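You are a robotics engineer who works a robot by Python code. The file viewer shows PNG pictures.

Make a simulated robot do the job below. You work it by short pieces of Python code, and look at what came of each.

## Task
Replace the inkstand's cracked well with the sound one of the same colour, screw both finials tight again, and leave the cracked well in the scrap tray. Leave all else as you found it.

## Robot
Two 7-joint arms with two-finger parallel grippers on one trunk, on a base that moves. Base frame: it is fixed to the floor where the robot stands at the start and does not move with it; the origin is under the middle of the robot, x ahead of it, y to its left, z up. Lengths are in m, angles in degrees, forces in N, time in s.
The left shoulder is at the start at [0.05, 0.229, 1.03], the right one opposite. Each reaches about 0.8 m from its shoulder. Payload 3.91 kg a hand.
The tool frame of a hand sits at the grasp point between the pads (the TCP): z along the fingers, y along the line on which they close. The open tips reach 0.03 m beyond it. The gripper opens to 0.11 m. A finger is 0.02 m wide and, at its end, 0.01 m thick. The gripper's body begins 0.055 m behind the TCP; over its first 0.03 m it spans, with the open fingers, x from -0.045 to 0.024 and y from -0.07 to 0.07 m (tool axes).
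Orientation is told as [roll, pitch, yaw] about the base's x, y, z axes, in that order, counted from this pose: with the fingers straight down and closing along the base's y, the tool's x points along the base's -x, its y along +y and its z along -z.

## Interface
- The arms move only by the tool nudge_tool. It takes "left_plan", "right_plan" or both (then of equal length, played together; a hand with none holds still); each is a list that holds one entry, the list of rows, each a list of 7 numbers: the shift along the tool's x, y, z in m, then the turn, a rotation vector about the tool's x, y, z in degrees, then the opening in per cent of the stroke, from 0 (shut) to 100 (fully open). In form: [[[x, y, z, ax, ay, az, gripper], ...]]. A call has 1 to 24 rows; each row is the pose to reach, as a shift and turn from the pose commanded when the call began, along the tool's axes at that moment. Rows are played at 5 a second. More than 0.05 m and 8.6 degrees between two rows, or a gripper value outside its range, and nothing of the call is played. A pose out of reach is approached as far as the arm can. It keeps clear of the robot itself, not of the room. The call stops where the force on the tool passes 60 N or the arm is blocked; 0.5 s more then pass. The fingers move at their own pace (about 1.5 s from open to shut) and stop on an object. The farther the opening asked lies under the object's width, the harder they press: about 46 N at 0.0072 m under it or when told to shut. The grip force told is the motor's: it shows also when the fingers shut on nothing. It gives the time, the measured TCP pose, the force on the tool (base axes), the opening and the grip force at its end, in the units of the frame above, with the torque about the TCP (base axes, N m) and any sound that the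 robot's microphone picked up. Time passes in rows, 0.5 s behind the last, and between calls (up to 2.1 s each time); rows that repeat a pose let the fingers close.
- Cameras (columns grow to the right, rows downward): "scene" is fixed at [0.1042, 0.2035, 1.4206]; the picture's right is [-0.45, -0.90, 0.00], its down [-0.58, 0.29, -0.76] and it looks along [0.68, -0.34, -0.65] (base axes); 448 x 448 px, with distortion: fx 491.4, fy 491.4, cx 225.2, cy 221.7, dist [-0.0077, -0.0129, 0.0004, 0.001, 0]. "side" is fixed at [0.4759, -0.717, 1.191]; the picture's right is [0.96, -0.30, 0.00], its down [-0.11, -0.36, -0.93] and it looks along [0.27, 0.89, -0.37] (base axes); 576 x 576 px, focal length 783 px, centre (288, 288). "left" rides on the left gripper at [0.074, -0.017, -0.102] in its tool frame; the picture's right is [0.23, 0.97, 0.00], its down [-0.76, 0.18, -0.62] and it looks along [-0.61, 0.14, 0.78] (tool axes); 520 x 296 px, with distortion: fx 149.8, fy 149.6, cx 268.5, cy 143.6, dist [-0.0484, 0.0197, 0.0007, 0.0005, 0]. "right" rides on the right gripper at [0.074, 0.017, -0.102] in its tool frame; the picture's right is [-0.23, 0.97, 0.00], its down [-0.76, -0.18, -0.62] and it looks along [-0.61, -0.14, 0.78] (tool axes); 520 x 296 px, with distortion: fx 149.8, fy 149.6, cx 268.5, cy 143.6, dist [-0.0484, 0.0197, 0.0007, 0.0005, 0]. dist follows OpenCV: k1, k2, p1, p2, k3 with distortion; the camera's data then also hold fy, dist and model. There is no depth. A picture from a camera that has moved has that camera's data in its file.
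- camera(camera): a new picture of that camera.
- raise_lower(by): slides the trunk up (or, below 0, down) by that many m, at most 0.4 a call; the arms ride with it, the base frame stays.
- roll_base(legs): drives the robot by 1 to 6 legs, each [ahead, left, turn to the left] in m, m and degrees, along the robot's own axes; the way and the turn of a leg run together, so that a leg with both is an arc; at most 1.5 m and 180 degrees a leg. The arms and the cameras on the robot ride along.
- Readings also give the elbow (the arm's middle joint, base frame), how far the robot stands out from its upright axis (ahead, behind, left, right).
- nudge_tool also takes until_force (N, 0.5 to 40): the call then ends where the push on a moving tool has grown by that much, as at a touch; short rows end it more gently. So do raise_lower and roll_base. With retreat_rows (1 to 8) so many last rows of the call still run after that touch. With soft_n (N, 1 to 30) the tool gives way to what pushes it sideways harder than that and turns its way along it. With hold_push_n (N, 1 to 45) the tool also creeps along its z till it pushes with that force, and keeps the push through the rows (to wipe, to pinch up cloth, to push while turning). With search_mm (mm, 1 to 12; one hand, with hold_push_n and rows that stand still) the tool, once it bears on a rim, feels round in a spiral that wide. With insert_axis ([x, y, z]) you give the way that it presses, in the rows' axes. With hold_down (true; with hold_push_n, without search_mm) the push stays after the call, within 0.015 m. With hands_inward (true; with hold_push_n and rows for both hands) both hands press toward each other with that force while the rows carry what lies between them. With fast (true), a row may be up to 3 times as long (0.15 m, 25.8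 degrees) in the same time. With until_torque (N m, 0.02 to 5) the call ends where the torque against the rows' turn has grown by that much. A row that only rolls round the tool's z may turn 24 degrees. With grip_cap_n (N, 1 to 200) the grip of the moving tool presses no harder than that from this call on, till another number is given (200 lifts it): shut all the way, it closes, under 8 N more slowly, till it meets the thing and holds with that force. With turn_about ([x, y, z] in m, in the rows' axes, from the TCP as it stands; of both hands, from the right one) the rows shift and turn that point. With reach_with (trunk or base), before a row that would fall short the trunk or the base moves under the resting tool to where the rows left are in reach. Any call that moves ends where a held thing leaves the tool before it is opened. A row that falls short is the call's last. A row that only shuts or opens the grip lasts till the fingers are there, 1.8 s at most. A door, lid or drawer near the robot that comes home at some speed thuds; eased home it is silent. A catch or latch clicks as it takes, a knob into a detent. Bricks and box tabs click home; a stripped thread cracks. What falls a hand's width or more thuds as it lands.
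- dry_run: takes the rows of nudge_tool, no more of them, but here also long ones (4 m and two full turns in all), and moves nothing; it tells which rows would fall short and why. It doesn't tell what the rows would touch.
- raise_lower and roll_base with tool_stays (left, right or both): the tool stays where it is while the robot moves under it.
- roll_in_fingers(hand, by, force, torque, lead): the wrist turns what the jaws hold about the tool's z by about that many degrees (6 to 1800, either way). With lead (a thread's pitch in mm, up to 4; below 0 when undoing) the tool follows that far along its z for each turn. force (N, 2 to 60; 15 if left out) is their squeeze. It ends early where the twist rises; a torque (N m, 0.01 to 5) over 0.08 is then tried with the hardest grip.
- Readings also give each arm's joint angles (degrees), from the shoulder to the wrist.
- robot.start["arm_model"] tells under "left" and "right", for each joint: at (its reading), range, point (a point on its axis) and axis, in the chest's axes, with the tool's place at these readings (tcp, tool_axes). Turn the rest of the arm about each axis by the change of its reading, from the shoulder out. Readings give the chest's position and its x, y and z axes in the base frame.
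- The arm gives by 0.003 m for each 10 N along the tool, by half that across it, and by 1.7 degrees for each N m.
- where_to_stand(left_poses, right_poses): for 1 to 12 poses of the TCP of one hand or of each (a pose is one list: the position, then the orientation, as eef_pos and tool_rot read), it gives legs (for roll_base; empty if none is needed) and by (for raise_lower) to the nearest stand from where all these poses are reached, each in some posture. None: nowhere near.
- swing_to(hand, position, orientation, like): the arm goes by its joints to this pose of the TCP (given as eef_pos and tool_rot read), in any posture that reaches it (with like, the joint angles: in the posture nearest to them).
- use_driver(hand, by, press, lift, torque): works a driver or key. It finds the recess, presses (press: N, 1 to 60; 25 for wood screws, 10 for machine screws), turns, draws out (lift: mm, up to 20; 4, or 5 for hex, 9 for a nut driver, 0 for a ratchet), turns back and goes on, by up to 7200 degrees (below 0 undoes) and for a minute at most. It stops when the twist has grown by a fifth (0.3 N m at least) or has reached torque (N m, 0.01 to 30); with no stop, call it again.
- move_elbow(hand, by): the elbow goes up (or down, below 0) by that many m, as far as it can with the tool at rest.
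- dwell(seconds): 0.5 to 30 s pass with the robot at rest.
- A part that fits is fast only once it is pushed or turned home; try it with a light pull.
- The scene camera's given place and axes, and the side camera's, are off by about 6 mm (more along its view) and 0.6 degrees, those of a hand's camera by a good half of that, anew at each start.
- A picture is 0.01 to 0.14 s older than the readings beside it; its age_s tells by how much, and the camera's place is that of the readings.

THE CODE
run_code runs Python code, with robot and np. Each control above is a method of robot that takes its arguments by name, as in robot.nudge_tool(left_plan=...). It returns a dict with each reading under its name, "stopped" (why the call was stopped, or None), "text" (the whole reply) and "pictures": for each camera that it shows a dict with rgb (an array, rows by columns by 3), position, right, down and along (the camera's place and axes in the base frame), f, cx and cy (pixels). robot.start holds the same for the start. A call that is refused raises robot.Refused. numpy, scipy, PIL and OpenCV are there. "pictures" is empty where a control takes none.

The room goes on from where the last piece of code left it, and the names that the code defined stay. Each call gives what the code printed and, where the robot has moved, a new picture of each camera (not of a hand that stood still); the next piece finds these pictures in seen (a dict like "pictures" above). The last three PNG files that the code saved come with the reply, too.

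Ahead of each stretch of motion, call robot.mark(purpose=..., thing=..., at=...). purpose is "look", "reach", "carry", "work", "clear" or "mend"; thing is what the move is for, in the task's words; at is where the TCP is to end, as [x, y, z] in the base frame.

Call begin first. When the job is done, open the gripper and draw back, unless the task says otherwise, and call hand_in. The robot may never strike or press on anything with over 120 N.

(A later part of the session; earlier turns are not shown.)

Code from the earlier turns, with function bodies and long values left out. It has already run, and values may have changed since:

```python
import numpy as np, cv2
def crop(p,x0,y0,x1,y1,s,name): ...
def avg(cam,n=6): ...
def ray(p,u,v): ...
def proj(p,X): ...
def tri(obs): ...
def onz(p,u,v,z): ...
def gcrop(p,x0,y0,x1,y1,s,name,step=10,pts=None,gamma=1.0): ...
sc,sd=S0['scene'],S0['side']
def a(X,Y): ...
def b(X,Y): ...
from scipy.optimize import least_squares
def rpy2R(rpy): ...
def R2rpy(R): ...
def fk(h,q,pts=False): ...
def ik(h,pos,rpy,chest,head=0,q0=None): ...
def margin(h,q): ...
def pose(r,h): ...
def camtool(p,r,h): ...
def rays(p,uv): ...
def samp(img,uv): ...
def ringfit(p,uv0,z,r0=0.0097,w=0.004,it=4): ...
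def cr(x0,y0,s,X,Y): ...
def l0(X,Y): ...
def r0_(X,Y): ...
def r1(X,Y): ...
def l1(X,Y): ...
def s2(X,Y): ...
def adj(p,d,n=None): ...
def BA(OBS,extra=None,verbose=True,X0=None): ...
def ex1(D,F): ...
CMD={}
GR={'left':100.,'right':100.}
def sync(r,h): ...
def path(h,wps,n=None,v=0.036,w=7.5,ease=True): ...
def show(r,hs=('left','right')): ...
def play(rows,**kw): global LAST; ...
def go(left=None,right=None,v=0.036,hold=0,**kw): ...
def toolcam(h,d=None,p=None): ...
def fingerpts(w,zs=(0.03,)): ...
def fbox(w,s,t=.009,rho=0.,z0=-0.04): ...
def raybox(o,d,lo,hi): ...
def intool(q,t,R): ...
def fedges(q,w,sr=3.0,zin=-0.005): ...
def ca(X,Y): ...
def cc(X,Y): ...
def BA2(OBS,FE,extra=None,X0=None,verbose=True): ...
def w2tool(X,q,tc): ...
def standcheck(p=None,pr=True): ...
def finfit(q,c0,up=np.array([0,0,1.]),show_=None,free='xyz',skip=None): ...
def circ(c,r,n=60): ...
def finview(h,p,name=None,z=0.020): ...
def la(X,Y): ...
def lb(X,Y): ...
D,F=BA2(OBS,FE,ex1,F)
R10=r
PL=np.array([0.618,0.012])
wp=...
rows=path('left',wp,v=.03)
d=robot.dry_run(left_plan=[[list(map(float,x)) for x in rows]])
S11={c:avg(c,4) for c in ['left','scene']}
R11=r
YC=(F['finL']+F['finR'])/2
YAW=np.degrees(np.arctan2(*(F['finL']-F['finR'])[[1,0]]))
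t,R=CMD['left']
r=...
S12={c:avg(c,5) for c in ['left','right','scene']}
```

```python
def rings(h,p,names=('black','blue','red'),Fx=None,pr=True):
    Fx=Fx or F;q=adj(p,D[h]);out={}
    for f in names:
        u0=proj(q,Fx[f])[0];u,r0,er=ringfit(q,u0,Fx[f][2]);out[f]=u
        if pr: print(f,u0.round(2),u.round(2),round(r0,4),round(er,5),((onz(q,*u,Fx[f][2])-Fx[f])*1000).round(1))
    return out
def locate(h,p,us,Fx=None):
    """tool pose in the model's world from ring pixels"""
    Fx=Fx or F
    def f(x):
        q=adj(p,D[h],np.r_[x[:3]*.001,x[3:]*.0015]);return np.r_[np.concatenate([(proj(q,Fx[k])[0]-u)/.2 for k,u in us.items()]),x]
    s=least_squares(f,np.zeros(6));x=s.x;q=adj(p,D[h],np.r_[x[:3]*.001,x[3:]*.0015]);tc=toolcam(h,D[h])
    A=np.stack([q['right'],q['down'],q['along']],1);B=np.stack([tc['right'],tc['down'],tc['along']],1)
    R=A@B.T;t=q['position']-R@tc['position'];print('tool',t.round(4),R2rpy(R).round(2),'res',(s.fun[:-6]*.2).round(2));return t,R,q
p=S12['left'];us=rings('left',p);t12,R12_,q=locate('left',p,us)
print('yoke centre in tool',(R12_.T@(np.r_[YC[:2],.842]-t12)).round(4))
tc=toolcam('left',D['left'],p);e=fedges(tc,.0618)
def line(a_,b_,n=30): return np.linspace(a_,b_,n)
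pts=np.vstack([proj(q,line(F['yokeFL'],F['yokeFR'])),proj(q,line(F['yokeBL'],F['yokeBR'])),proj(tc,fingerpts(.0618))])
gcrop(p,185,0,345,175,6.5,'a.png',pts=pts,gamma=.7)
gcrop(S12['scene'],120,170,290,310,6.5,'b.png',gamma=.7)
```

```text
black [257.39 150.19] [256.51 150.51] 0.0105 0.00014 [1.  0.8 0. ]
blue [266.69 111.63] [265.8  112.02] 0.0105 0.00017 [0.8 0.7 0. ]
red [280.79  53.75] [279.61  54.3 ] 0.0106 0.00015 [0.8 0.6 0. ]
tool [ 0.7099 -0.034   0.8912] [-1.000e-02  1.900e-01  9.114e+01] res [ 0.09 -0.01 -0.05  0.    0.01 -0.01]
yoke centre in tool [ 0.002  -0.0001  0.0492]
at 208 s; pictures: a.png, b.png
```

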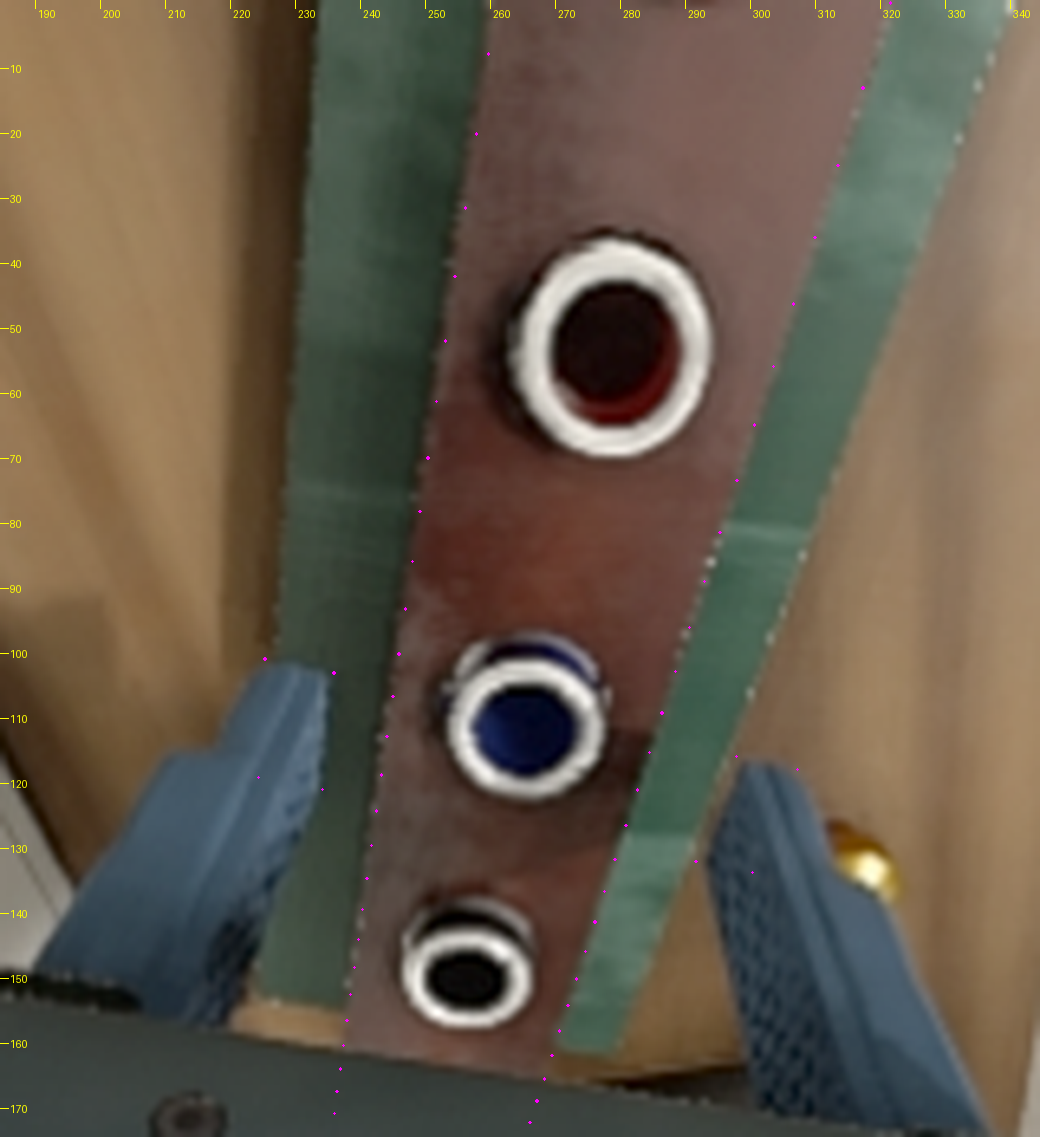

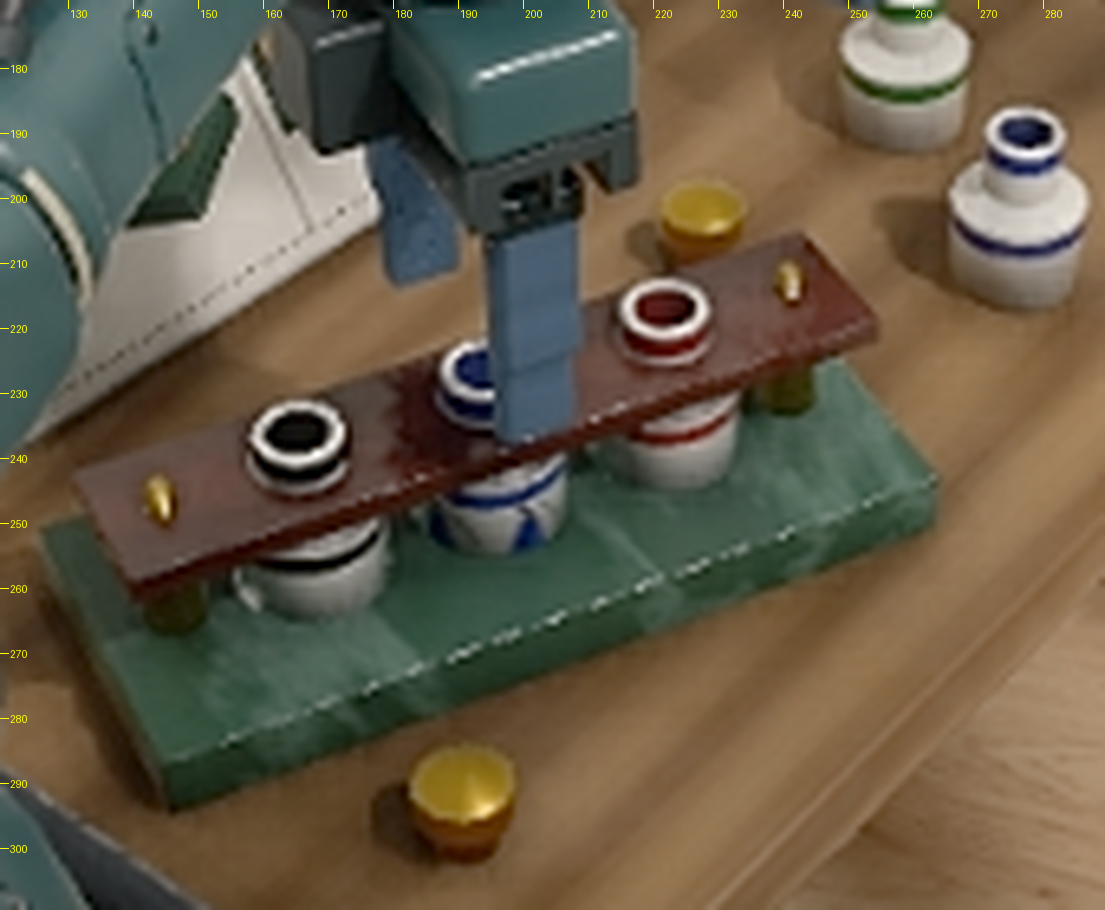

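```python
t,R=CMD['left'];tg=t+R@np.array([0.002,-0.0001,0.031])
robot.mark(purpose='reach',thing='yoke',at=tg.tolist())
rows=path('left',[(tg,None,50)],n=4);rows+=[rows[-1][:6]+[30]]
r=play({'left':rows},grip_cap_n=30)
S13={c:avg(c,6) for c in ['left','right','scene']};R13=r
p=S13['left'];us13=rings('left',p);t13,R13_,q=locate('left',p,us13);CMD_Y=CMD['left']
_=standcheck(S13['scene'])
gcrop(p,185,0,345,175,6.5,'a.png',gamma=.7)
```

```text
dev left [-1.   0.1  1.3]
stopped: None clock 210.0
left [0.7092, -0.038, 0.8603] [0.1, 0.0, 91.1] F [-0.5, 0.4, 0.4] T [0.0, -0.01, -0.01] w 0.0447 27.3 q [87.3, -3.9, -81.7, 62.3, 83.7, -96.1, 143.6]
  | left joints allow a turn about the tool's z of: [310.0, -30.0]
  | chest position: [0.2063, -0.0767, 1.0314]
black [255.24 170.34] [255.75 177.05] 0.0133 0.00124 [-2.8 11.4  0. ]
blue [265.47 130.24] [264.22 132.07] 0.0105 0.00034 [0.7 2.2 0. ]
red [282.34  64.75] [281.27  67.07] 0.0106 0.0001 [0.3 1.6 0. ]
tool [ 0.7102 -0.0367  0.8541] [-6.000e-02  3.800e-01  9.075e+01] res [-1.16 -2.24  0.48  2.12  0.36 -0.34]
black [ 0.1 -0.   0. ] 0.17
blue [-0.2 -0.3  0. ] 1.4
red [-0.1 -0.1  0. ] 0.21
at 210 s; pictures: scene, left, side, a.png
```

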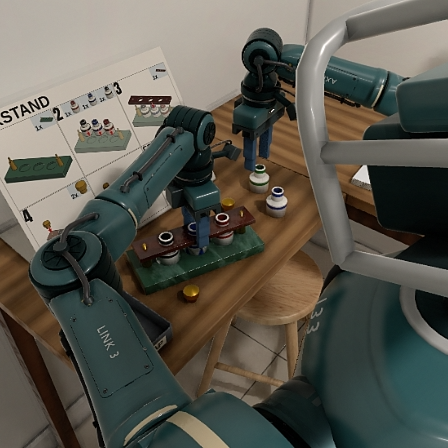

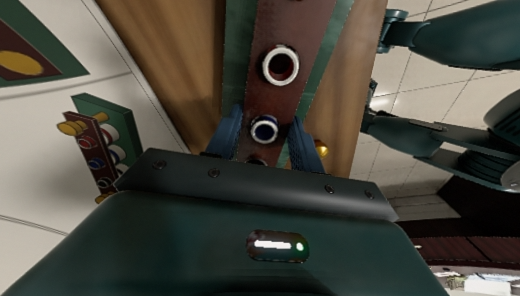

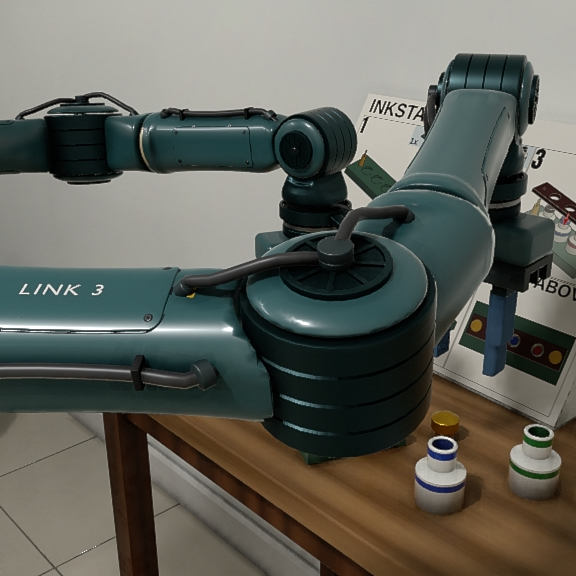

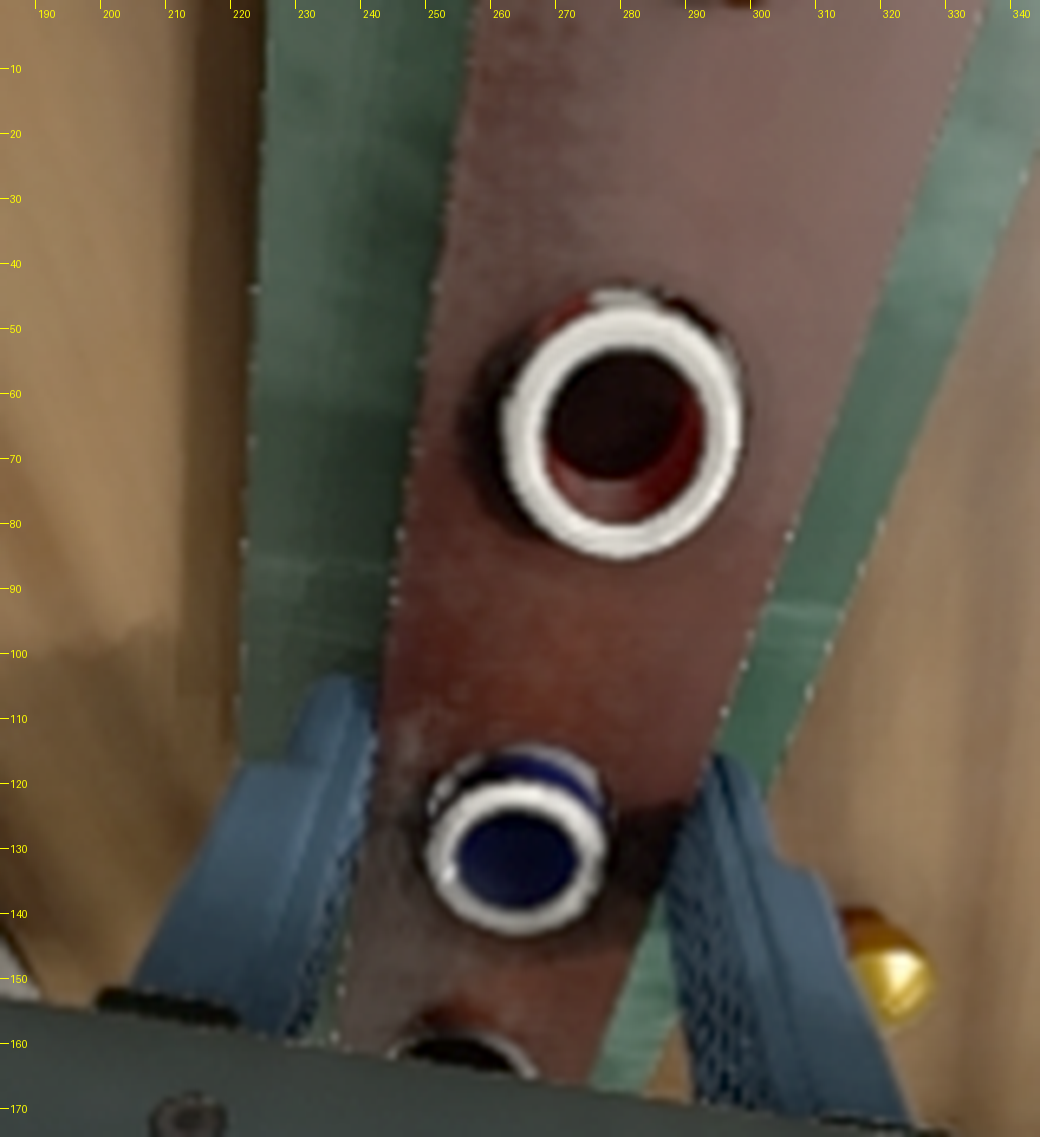

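```python
us13={k:us13[k] for k in('blue','red')};t13,R13_,q=locate('left',S13['left'],us13)
robot.mark(purpose='carry',thing='yoke',at=(CMD['left'][0]+[0,0,.028]).tolist())
r=play({'left':[[0,0,-dz,0,0,0,30] for dz in (.003,.008,.014,.020,.025,.028)]},until_force=8)
S14={c:avg(c,6) for c in ['left','right','scene']};R14=r;CMD_Y2=CMD['left']
gcrop(S14['left'],185,0,345,175,6.5,'a.png',gamma=.7)
gcrop(S14['right'],300,0,520,140,5,'b.png',gamma=.7)
gcrop(S14['scene'],120,170,290,310,6.5,'c.png',gamma=.7)
```

```text
tool [ 0.7101 -0.0378  0.8589] [-6.00e-02  1.00e-01  9.11e+01] res [ 0.25 -0.02 -0.17 -0.03]
dev left [ 0.7 -1.3 -0.1]
stopped: None clock 211.7
left [0.7109, -0.0394, 0.8869] [0.1, 0.0, 91.1] F [0.4, -0.6, -0.4] T [0.0, 0.04, 0.01] w 0.0447 26.8 q [89.8, -4.4, -79.7, 61.5, 84.9, -98.9, 143.5]
  | left joints allow a turn about the tool's z of: [310.0, -30.0]
  | chest position: [0.2064, -0.0767, 1.0314]
at 212 s; pictures: scene, left, side, a.png, b.png, c.png
```

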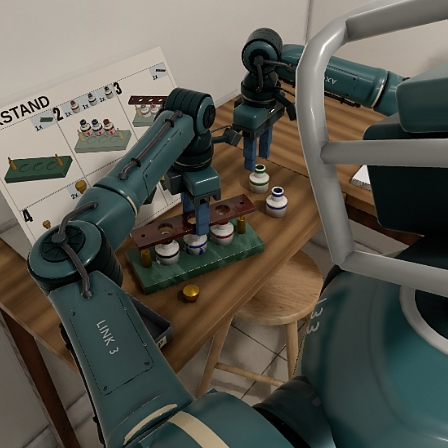

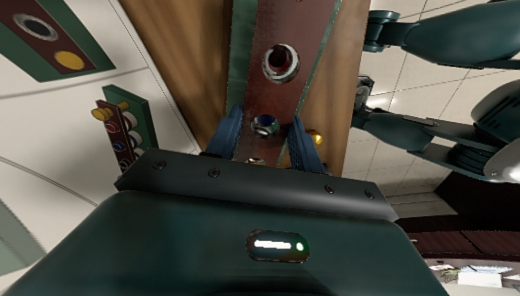

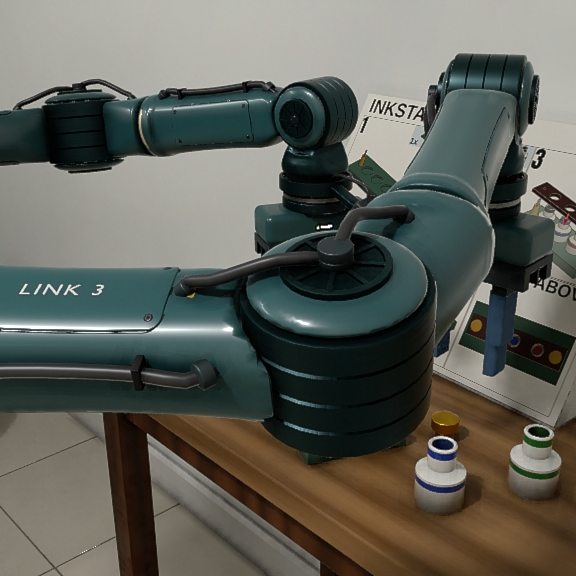

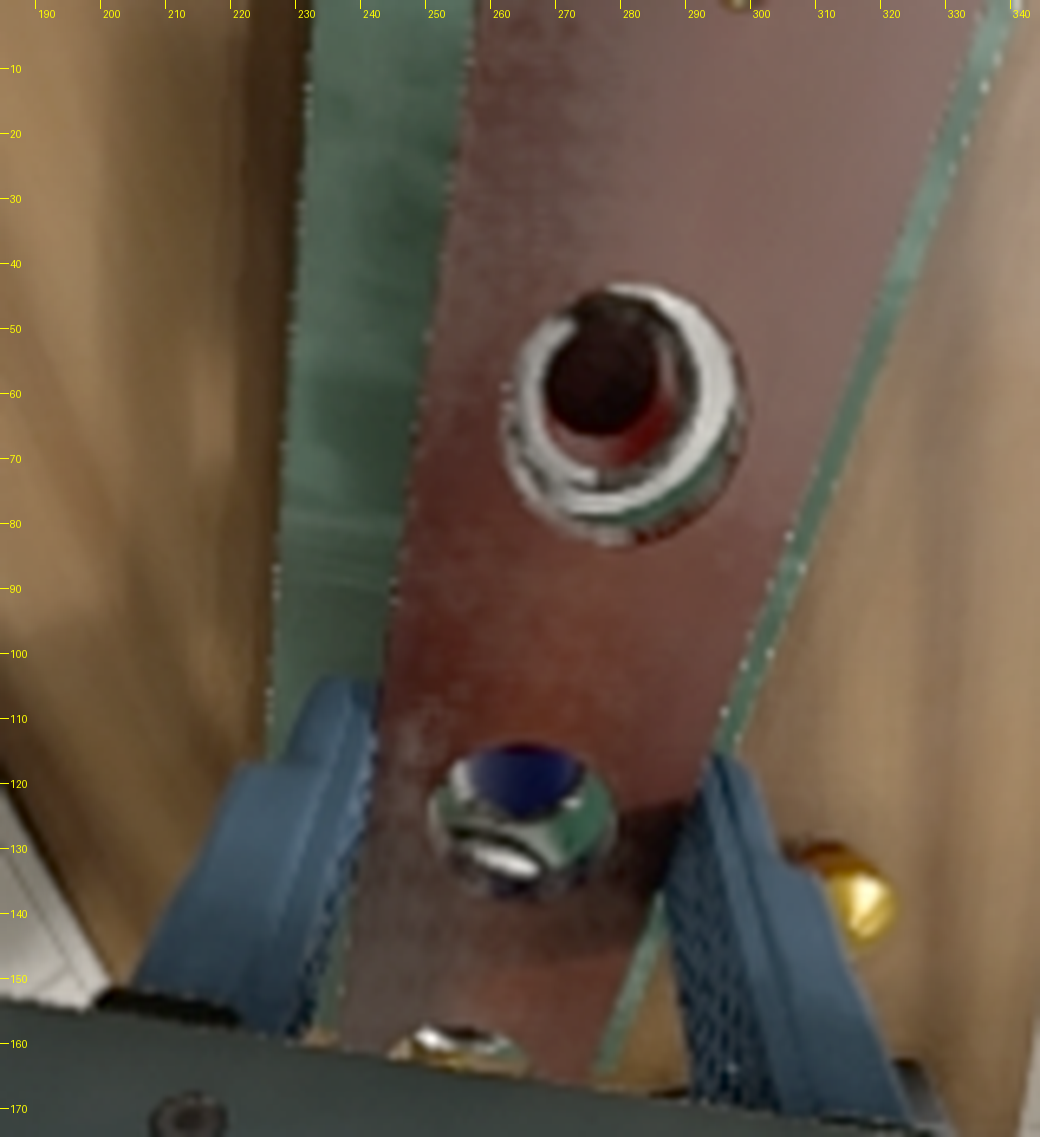

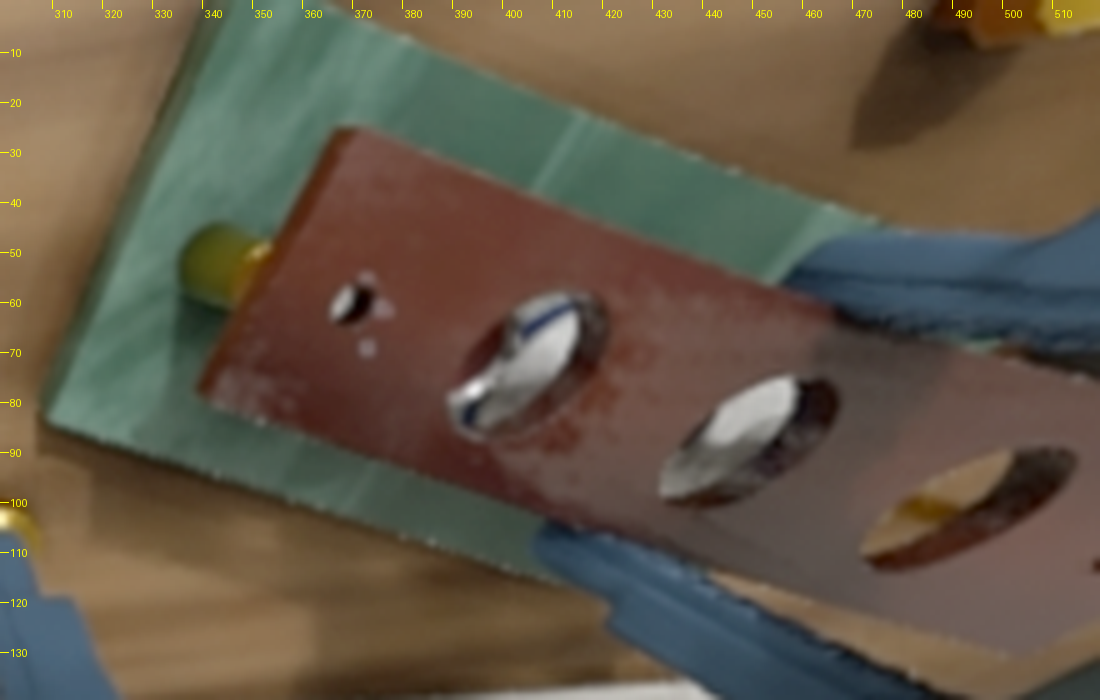

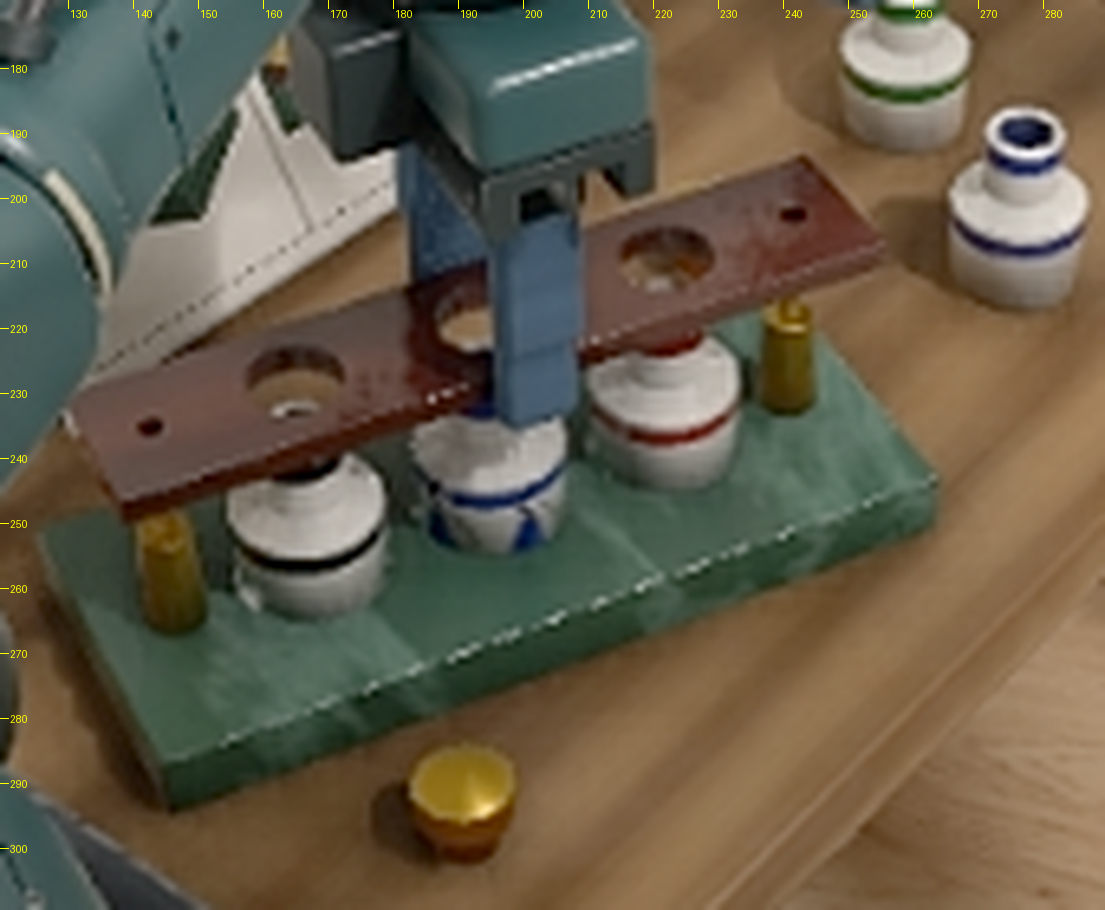

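```python
YW=25
wl=[([0.706,-0.012,0.91],None,None),([0.665,0.17,0.925],None,None),([0.60,0.385,0.925],None,None)]
hb=[*F['blue'][:2],0.897]
wr=[([0.755,-0.14,0.925],28,38),([hb[0]+.004,hb[1]-.012,0.91],YW,36),(hb,YW,36)]
n=len(path('left',wl,v=.038));rl=path('left',wl,n=n+2);rr=path('right',wr,n=n+2)
d=robot.dry_run(left_plan=[[list(map(float,x)) for x in rl]],right_plan=[[list(map(float,x)) for x in rr]]);print(n,d['text'])
if 'every row is in reach' in d['text']:
    robot.mark(purpose='reach',thing='cracked well',at=hb)
    r=play({'left':rl,'right':rr})
    S15={c:avg(c,5) for c in ['left','right','scene']};R15=r
    p=S15['right'];us=rings('right',p);t15,R15_,q=locate('right',p,us)
    print('blue in tool',(R15_.T@(F['blue']-t15)).round(4))
    gcrop(p,190,40,380,175,6,'a.png',gamma=.7)
    gcrop(S15['scene'],120,170,290,310,6.5,'b.png',gamma=.7)
```

```text
12 every row is in reach
resync left [2.6 2.2 2.4]
dev right [-2.9  0.8 -0.4]
stopped: None clock 214.9
left [0.6026, 0.3872, 0.9274] [-0.2, -0.2, 91.0] F [-0.1, 0.5, -0.9] T [0.01, 0.01, -0.03] w 0.0447 27.1 q [91.6, 59.1, -77.0, 87.7, 90.0, -104.2, 106.7]
right [0.7075, -0.0356, 0.8966] [-0.1, -0.1, 24.8] F [-0.5, -0.6, -0.3] T [-0.02, -0.01, -0.01] w 0.0395 0.0 q [91.9, 22.2, -83.0, 84.9, -89.1, 97.8, -128.8]
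  | left joints allow a turn about the tool's z of: [270.0, -60.0]
  | right joints allow a turn about the tool's z of: [300.0, -40.0]
  | chest position: [0.2076, -0.0782, 1.0342]
black [316.94 122.2 ] [317.9  121.63] 0.0099 0.00154 [-0.9  0.8  0. ]
blue [270.04 114.09] [269.86 113.94] 0.0109 0.00046 [-0.1 -0.2  0. ]
red [219.67 105.75] [219.73 105.81] 0.0107 0.00038 [0.1 0.1 0. ]
tool [ 0.709  -0.0353  0.8955] [-0.17 -0.16 24.75] res [-0.38  0.33  0.46 -0.07 -0.11 -0.24]
blue in tool [-0.0007 -0.0015  0.0438]
at 215 s; pictures: scene, right, left, side, a.png, b.png
```

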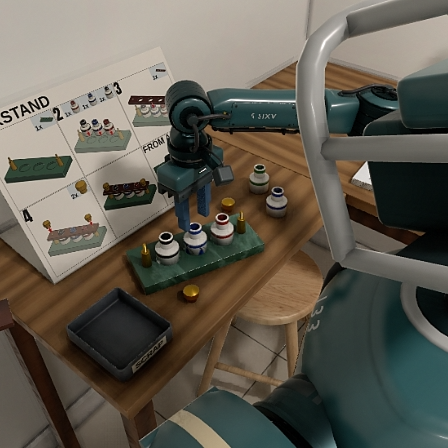

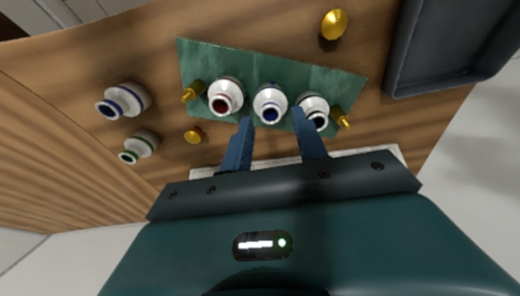

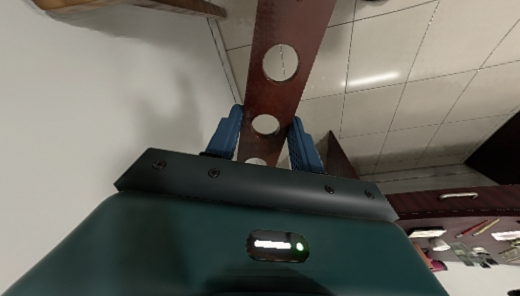

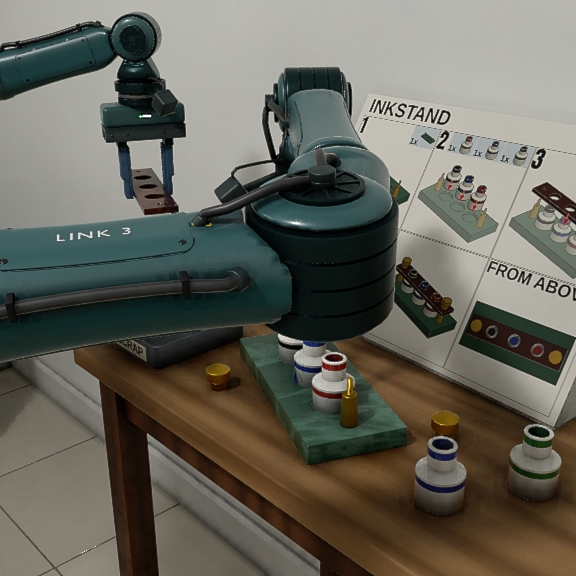

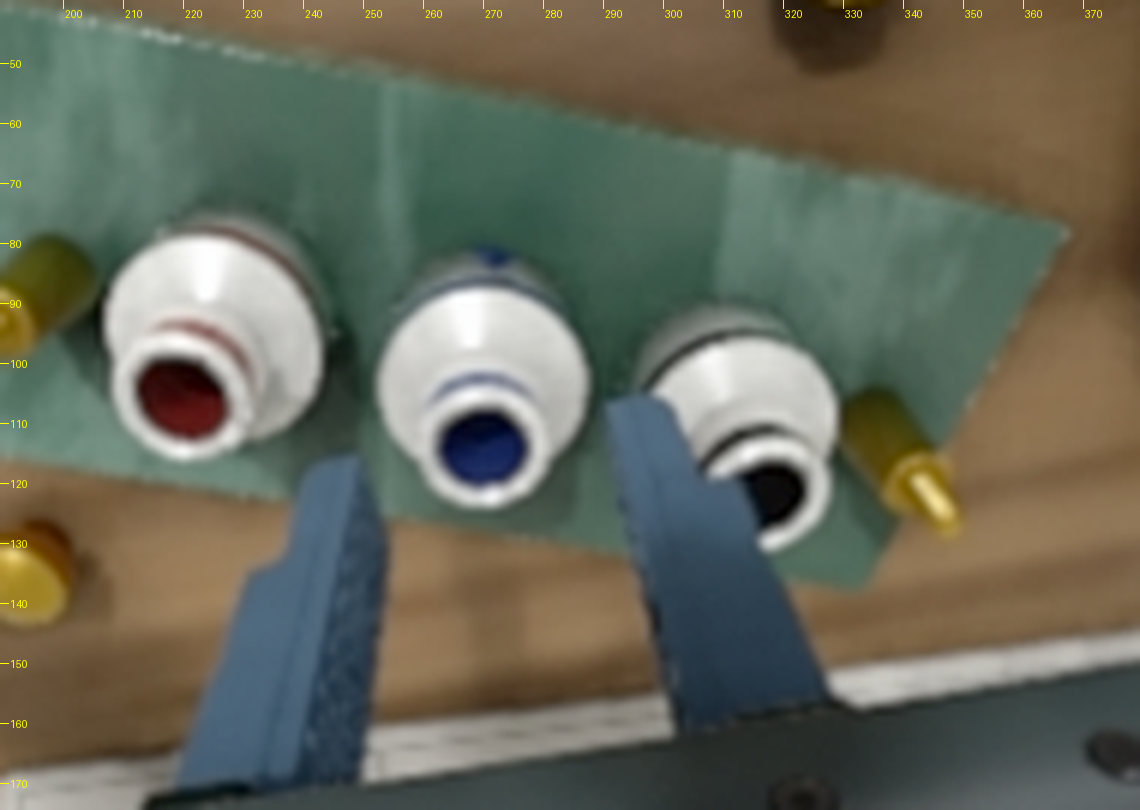

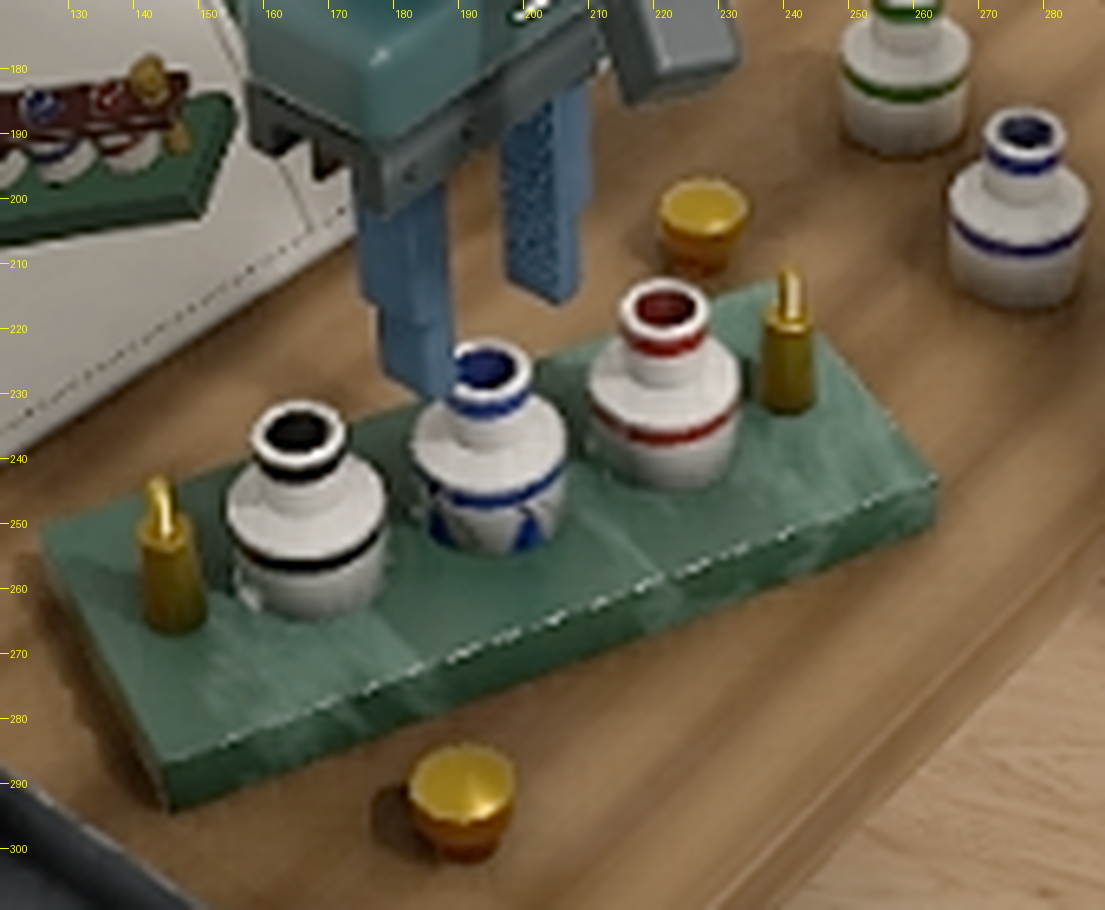

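```python
def holefit(p,uv0,z,r0=0.0085,w=0.0025,it=4):
    g=p['rgb'].astype(float)[...,1];c=onz(p,*uv0,z);th=np.linspace(0,2*np.pi,48,endpoint=False)
    for k in range(it):
        rs=np.linspace(r0-w,r0+w,41)
        P=c+rs[None,:,None]*np.stack([np.cos(th),np.sin(th),0*th],1)[:,None,:]
        v=samp(g,proj(p,P.reshape(-1,3))).reshape(len(th),-1);gr=np.gradient(v,axis=1)
        wv=np.clip(gr-gr.max(1,keepdims=True)*.6,0,None);rr=(wv*rs).sum(1)/np.maximum(wv.sum(1),1e-9)
        con=v.max(1)-v[:,0];ok=con>.55*np.percentile(con,75)
        A=np.stack([np.cos(th),np.sin(th),np.ones_like(th)],1)[ok]
        s=least_squares(lambda x:(A@x-rr[ok])*1000,[0,0,r0],loss='soft_l1',f_scale=.2,x_scale=1e-3).x
        c=c+[s[0],s[1],0];r0=s[2]
    return proj(p,c)[0],r0,float(np.std(A@s-rr[ok]))
def holes(h,p,names,Fx=None):
    Fx=Fx or F;q=adj(p,D[h]);out={}
    for f in names:
        u0=proj(q,Fx[f])[0];u,r0,er=holefit(q,u0,Fx[f][2]);out[f]=u
        print(f,u0.round(2),u.round(2),round(r0,4),round(er,5),((onz(q,*u,Fx[f][2])-Fx[f])*1000).round(1))
    return out
us=holes('right',p,['blue','red','spB']);t15,R15_,q=locate('right',p,us);ob=R15_.T@(F['blue']-t15);print(ob.round(4))
t,R=CMD['right'];tg=t+R@(ob-[0,0,.016])
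robot.mark(purpose='reach',thing='cracked well',at=tg.tolist())
rows=path('right',[(t+R@np.array([ob[0],ob[1],.01]),None,33),(tg,None,30)],n=4);rows+=[rows[-1][:6]+[10]]
r=play({'right':rows},grip_cap_n=12)
S16={c:avg(c,5) for c in ['right','scene']};R16=r;CMD_W=CMD['right']
p=S16['right'];us16=holes('right',p,['blue','red','spB']);t16,R16_,q=locate('right',p,us16);print((R16_.T@(F['blue']-t16)).round(4))
gcrop(p,190,40,380,175,6,'a.png',gamma=.7)
```

```text
blue [270.04 114.09] [270.03 114.24] 0.0086 0.00016 [0.2 0.  0. ]
red [219.67 105.75] [219.88 106.03] 0.0086 0.00014 [0.3 0.2 0. ]
spB [105.97 110.15] [106.53 110.66] 0.0084 0.00024 [0.6 0.4 0. ]
tool [ 0.7079 -0.0352  0.8966] [-0.17 -0.15 24.8 ] res [ 0.04  0.08 -0.03  0.02 -0.01 -0.12]
[-0.0017 -0.002   0.0449]
dev right [-0.4  1.8  1.8]
stopped: None clock 216.8
right [0.7125, -0.0357, 0.8699] [-0.1, -0.1, 24.8] F [-0.4, -0.9, -0.6] T [0.01, -0.03, -0.02] w 0.0232 9.5 q [89.4, 22.3, -84.4, 84.7, -91.3, 95.3, -129.4]
  | right joints allow a turn about the tool's z of: [300.0, -40.0]
  | chest position: [0.2076, -0.0782, 1.0342]
blue [271.24 126.09] [271.78 124.53] 0.0087 0.00012 [-1.8  0.1  0. ]
red [212.06 116.81] [211.88 115.49] 0.0086 0.0002 [-1.4 -0.1  0. ]
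spB [ 81.08 120.12] [ 81.76 119.34] 0.0084 0.00022 [-1.2  1.2  0. ]
tool [ 0.712  -0.0357  0.8684] [-0.13 -0.21 24.71] res [-0.29  0.18  0.4  -0.02 -0.13 -0.12]
[0.0018 0.     0.0167]
at 217 s; pictures: scene, right, side, a.png
```

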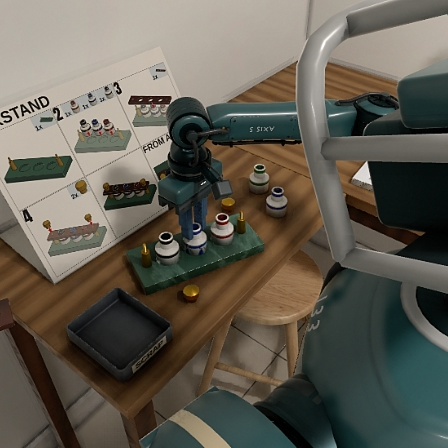

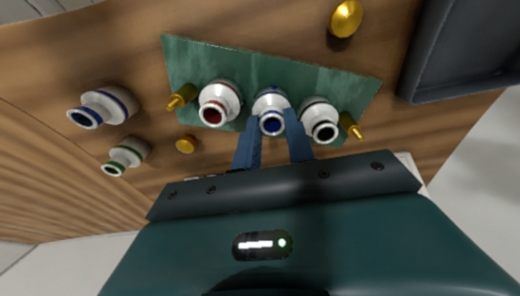

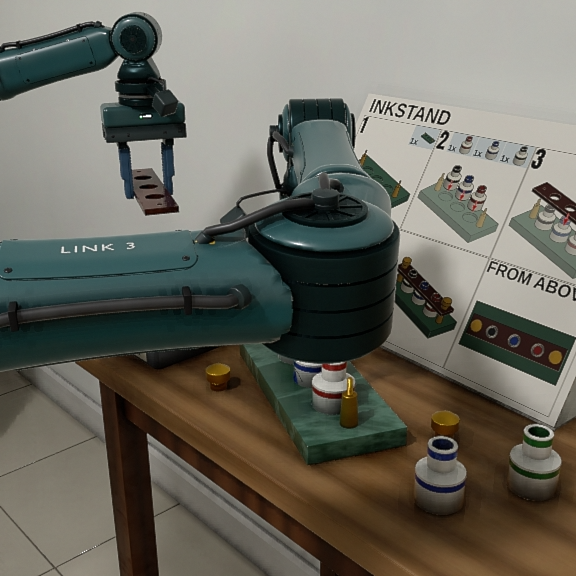

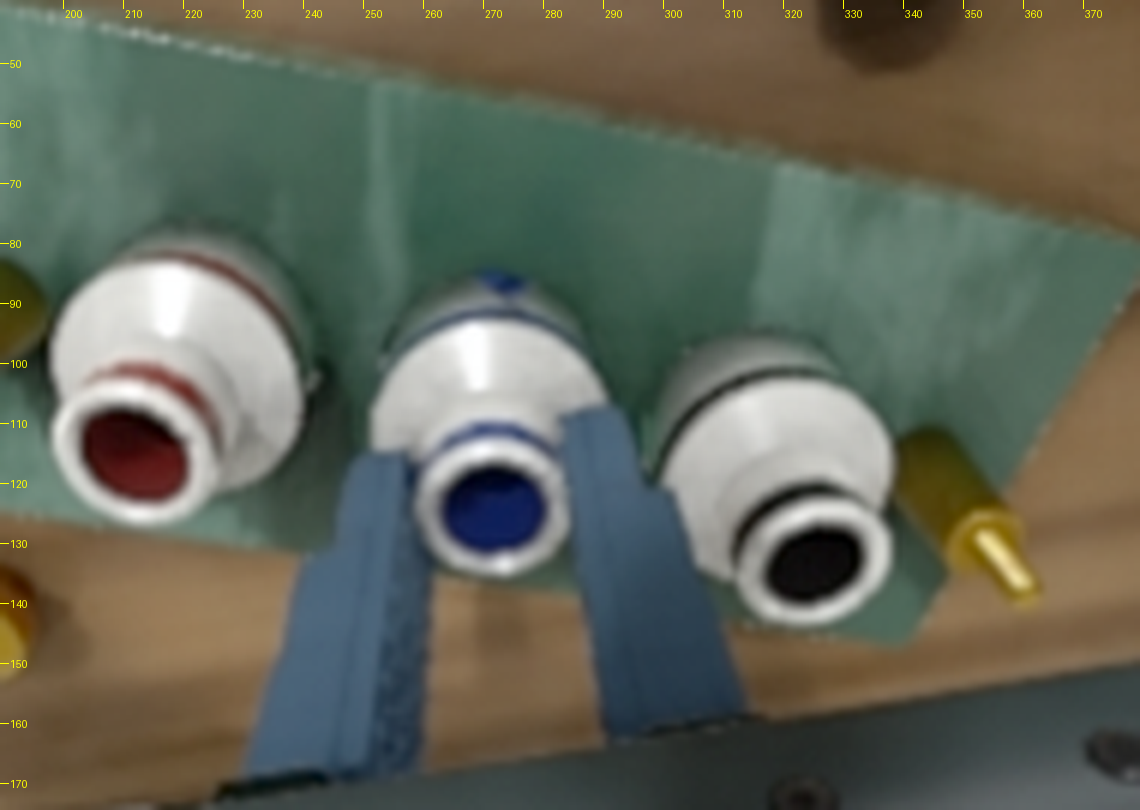

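```python
qs=adj(sc,D['scene'])
TC=np.mean([onz(qs,u,v,0.808) for u,v in [(66,327),(118,288),(173,327),(122,373)]],0);print(TC)
t,R=CMD['right'];TP=TC[:2]+[0.002,-0.004]
wp=[(t+[0,0,.02],None,None),(t+[-0.012,0.001,.038],None,None),([0.662,-0.022,0.917],27,None),([0.612,0.075,0.917],32,None),([*TP,0.897],35,None),([*TP,0.867],35,None)]
rows=path('right',wp,v=.026)
d=robot.dry_run(right_plan=[[list(map(float,x)) for x in rows]]);print(len(rows),d['text']);print(np.round(np.array(rows)[:3],4))
if 'every row is in reach' in d['text']:
    robot.mark(purpose='carry',thing='cracked well',at=[*TP,0.857])
    r=play({'right':rows})
    if not r['stopped']:
        r=play({'right':[[0,0,dz,0,0,0,10] for dz in (.004,.007,.009,.011,.013,.015,.017,.019,.021)]},until_force=2.5)
    S17={c:avg(c,4) for c in ['right','scene','side']};R17=r
    gcrop(S17['side'],100,270,420,470,3.5,'a.png',gamma=.7)
    gcrop(S17['scene'],50,190,290,390,4.5,'b.png',gamma=.7)
```

```text
[0.59306843 0.14379391 0.808     ]
13 every row is in reach
[[ 0.000e+00 -0.000e+00 -1.500e-02  0.000e+00  0.000e+00  0.000e+00
   1.000e+01]
 [ 5.100e-03  2.900e-03 -3.250e-02  0.000e+00  0.000e+00  0.000e+00
   1.000e+01]
 [ 1.980e-02  1.310e-02 -4.320e-02 -0.000e+00  0.000e+00 -3.333e-01
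   1.000e+01]]
dev right [-2.6  1.  -0.9]
stopped: None clock 219.8
right [0.5925, 0.1408, 0.8661] [-0.2, -0.1, 35.0] F [-0.2, 0.8, -0.4] T [0.04, 0.0, -0.01] w 0.0231 9.4 q [90.5, -8.1, -86.5, 72.2, -90.8, 93.6, -121.7]
  | right joints allow a turn about the tool's z of: [290.0, -50.0]
  | chest position: [0.2076, -0.0781, 1.0342]
resync right [-2.9  0.1 11.4]
stopped: stopped in row 6 (right hand): the force on the tool changed by as much as was asked; the commanded pose now lies on the row's line, as far along as the tool got clock 221.4
right [0.5922, 0.1399, 0.8574] [-0.2, -0.1, 35.0] F [-0.2, -0.3, 0.6] T [0.02, 0.0, 0.0] w 0.0231 9.0 q [89.8, -7.8, -87.1, 72.8, -91.3, 92.8, -121.4]
  | right joints allow a turn about the tool's z of: [290.0, -50.0]
  | chest position: [0.2076, -0.0782, 1.0342]
  | stopped in row 6 (right hand): the force on the tool changed by as much as was asked; the commanded pose now lies on the row's line, as far along as the tool got
at 221 s; pictures: scene, right, side, a.png, b.png
```

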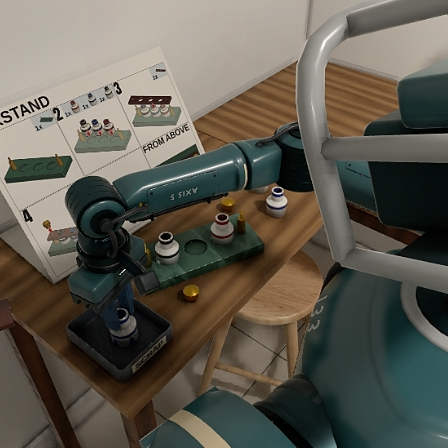

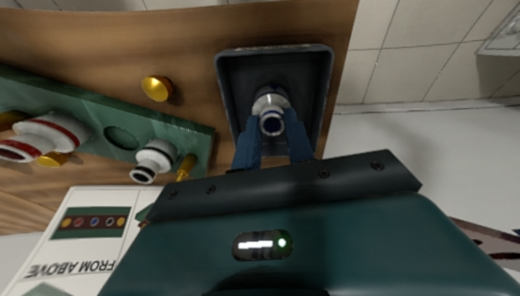

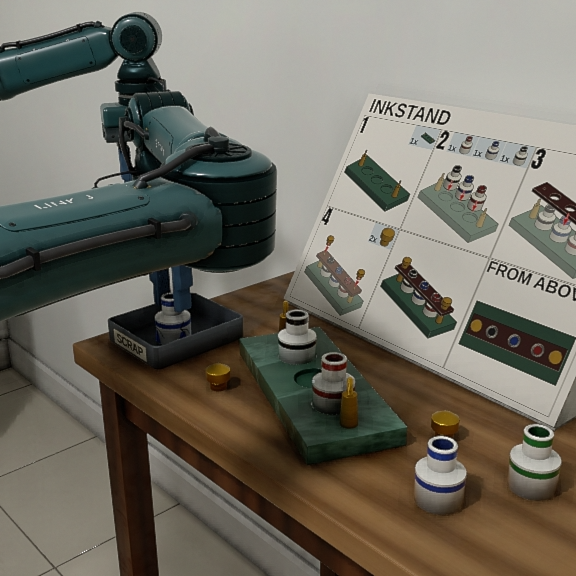

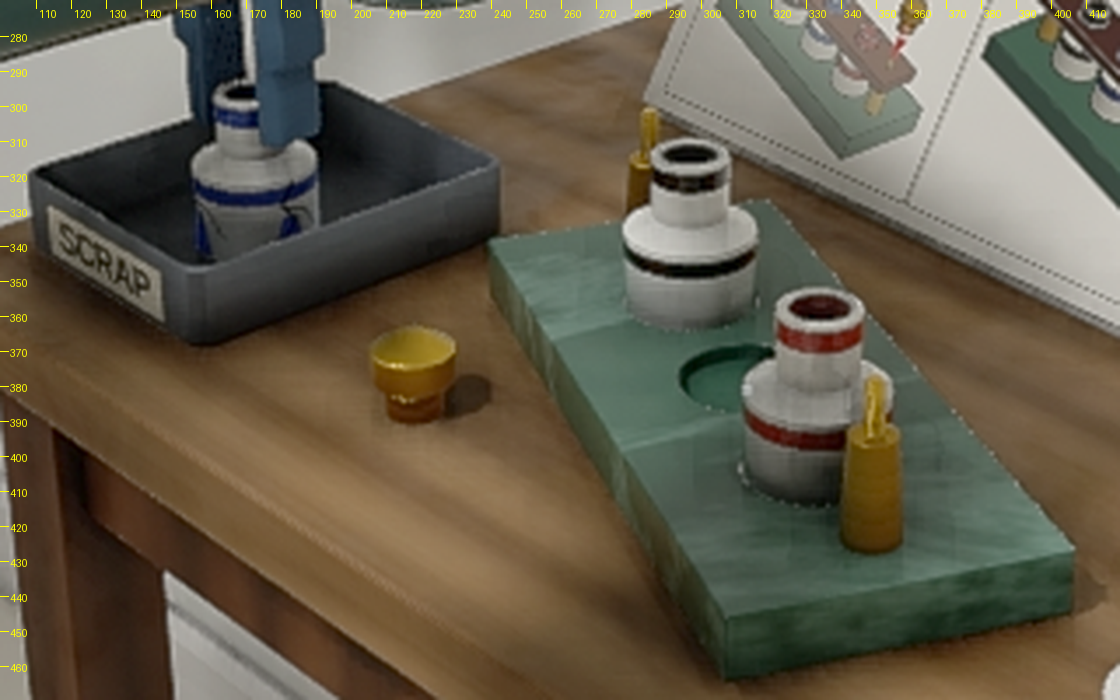

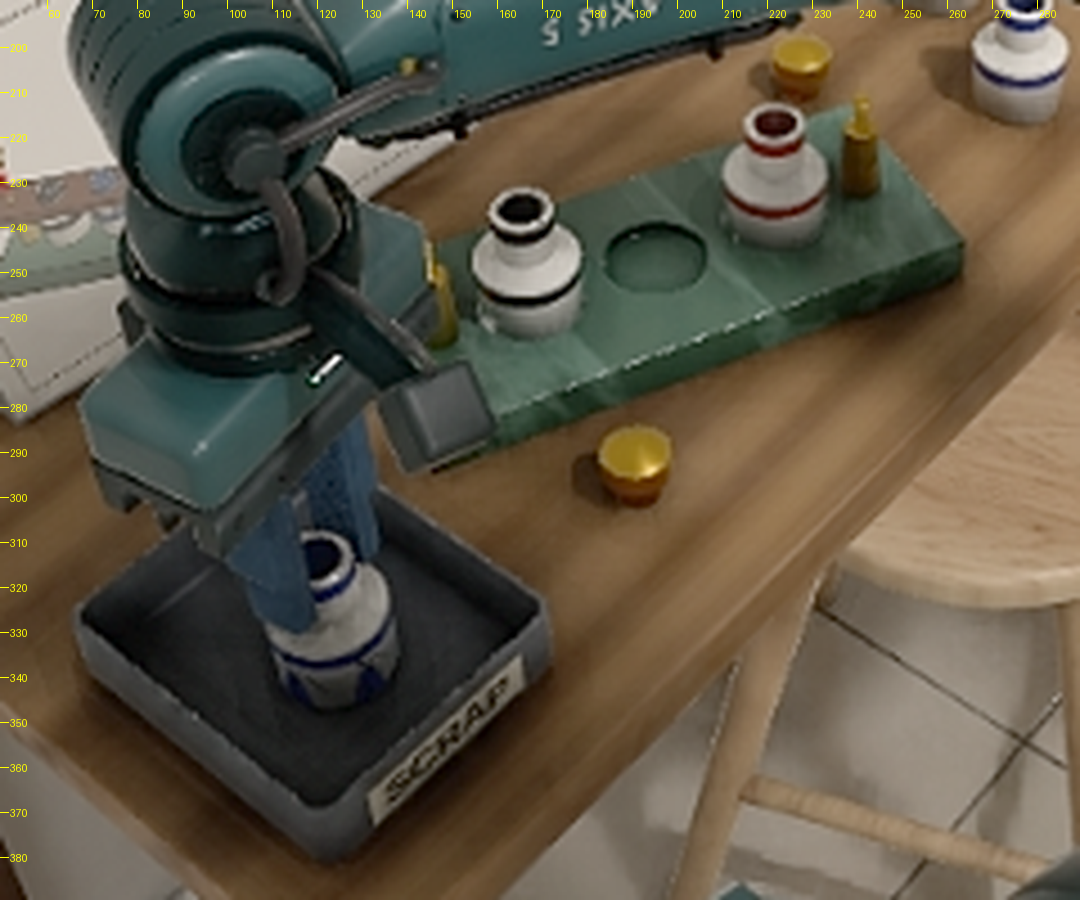

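```python
GR['right']=21.
robot.mark(purpose='clear',thing='cracked well',at=(CMD['right'][0]+[0,0,.03]).tolist())
r=play({'right':[[0,0,0,0,0,0,35]]},grip_cap_n=200)
t,R=CMD['right'];hs=[*F['spB'][:2],0.876]
robot.mark(purpose='reach',thing='sound blue well',at=hs)
r=go(right=[(t+[0,0,.028],None,35),([0.61,0.10,0.912],33,35),([0.68,-0.07,0.918],28,35),([0.745,-0.215,0.902],YW,35),([*hs[:2],0.885],YW,35),(hs,YW,35)],v=.034)
S18={c:avg(c,5) for c in ['right','scene']};R18=r
p=S18['right'];us=holes('right',p,['spB','spG','red']);t18,R18_,q=locate('right',p,us);ob=R18_.T@(F['spB']-t18);print(ob.round(4))
gcrop(p,190,40,380,175,6,'a.png',gamma=.7)
```

```text
dev right [0. 0. 0.]
stopped: None clock 222.1
right [0.5922, 0.1399, 0.8574] [-0.2, -0.1, 35.0] F [-0.6, 0.8, 0.1] T [0.01, 0.04, -0.01] w 0.0382 0.1 q [89.8, -7.8, -87.1, 72.8, -91.3, 92.8, -121.4]
  | right joints allow a turn about the tool's z of: [290.0, -50.0]
  | chest position: [0.2076, -0.0781, 1.0342]
dev right [1.2 1.5 0.8]
stopped: None clock 225.3
right [0.7549, -0.2338, 0.8768] [0.2, -0.2, 25.3] F [-0.3, -0.4, -0.8] T [0.0, 0.01, 0.0] w 0.0382 0.1 q [87.7, 51.1, -80.7, 92.2, -91.1, 97.4, -151.3]
  | right joints allow a turn about the tool's z of: [320.0, -20.0]
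  | chest position: [0.2075, -0.0781, 1.0342]
spB [271.39 114.37] [271.57 117.57] 0.0074 0.00077 [3.8 1.1 0. ]
spG [252.62 166.55] [252.56 166.05] 0.0076 0.00018 [-1.  -0.2  0. ]
red [425.73 112.7 ] [425.43 111.92] 0.0085 0.00013 [-0.6 -1.   0. ]
tool [ 0.7526 -0.2356  0.8759] [ 0.3  -0.08 24.92] res [-0.17 -2.1   0.51  1.21 -0.19  1.01]
[-0.0011 -0.0004  0.0403]
at 225 s; pictures: scene, right, side, a.png
```

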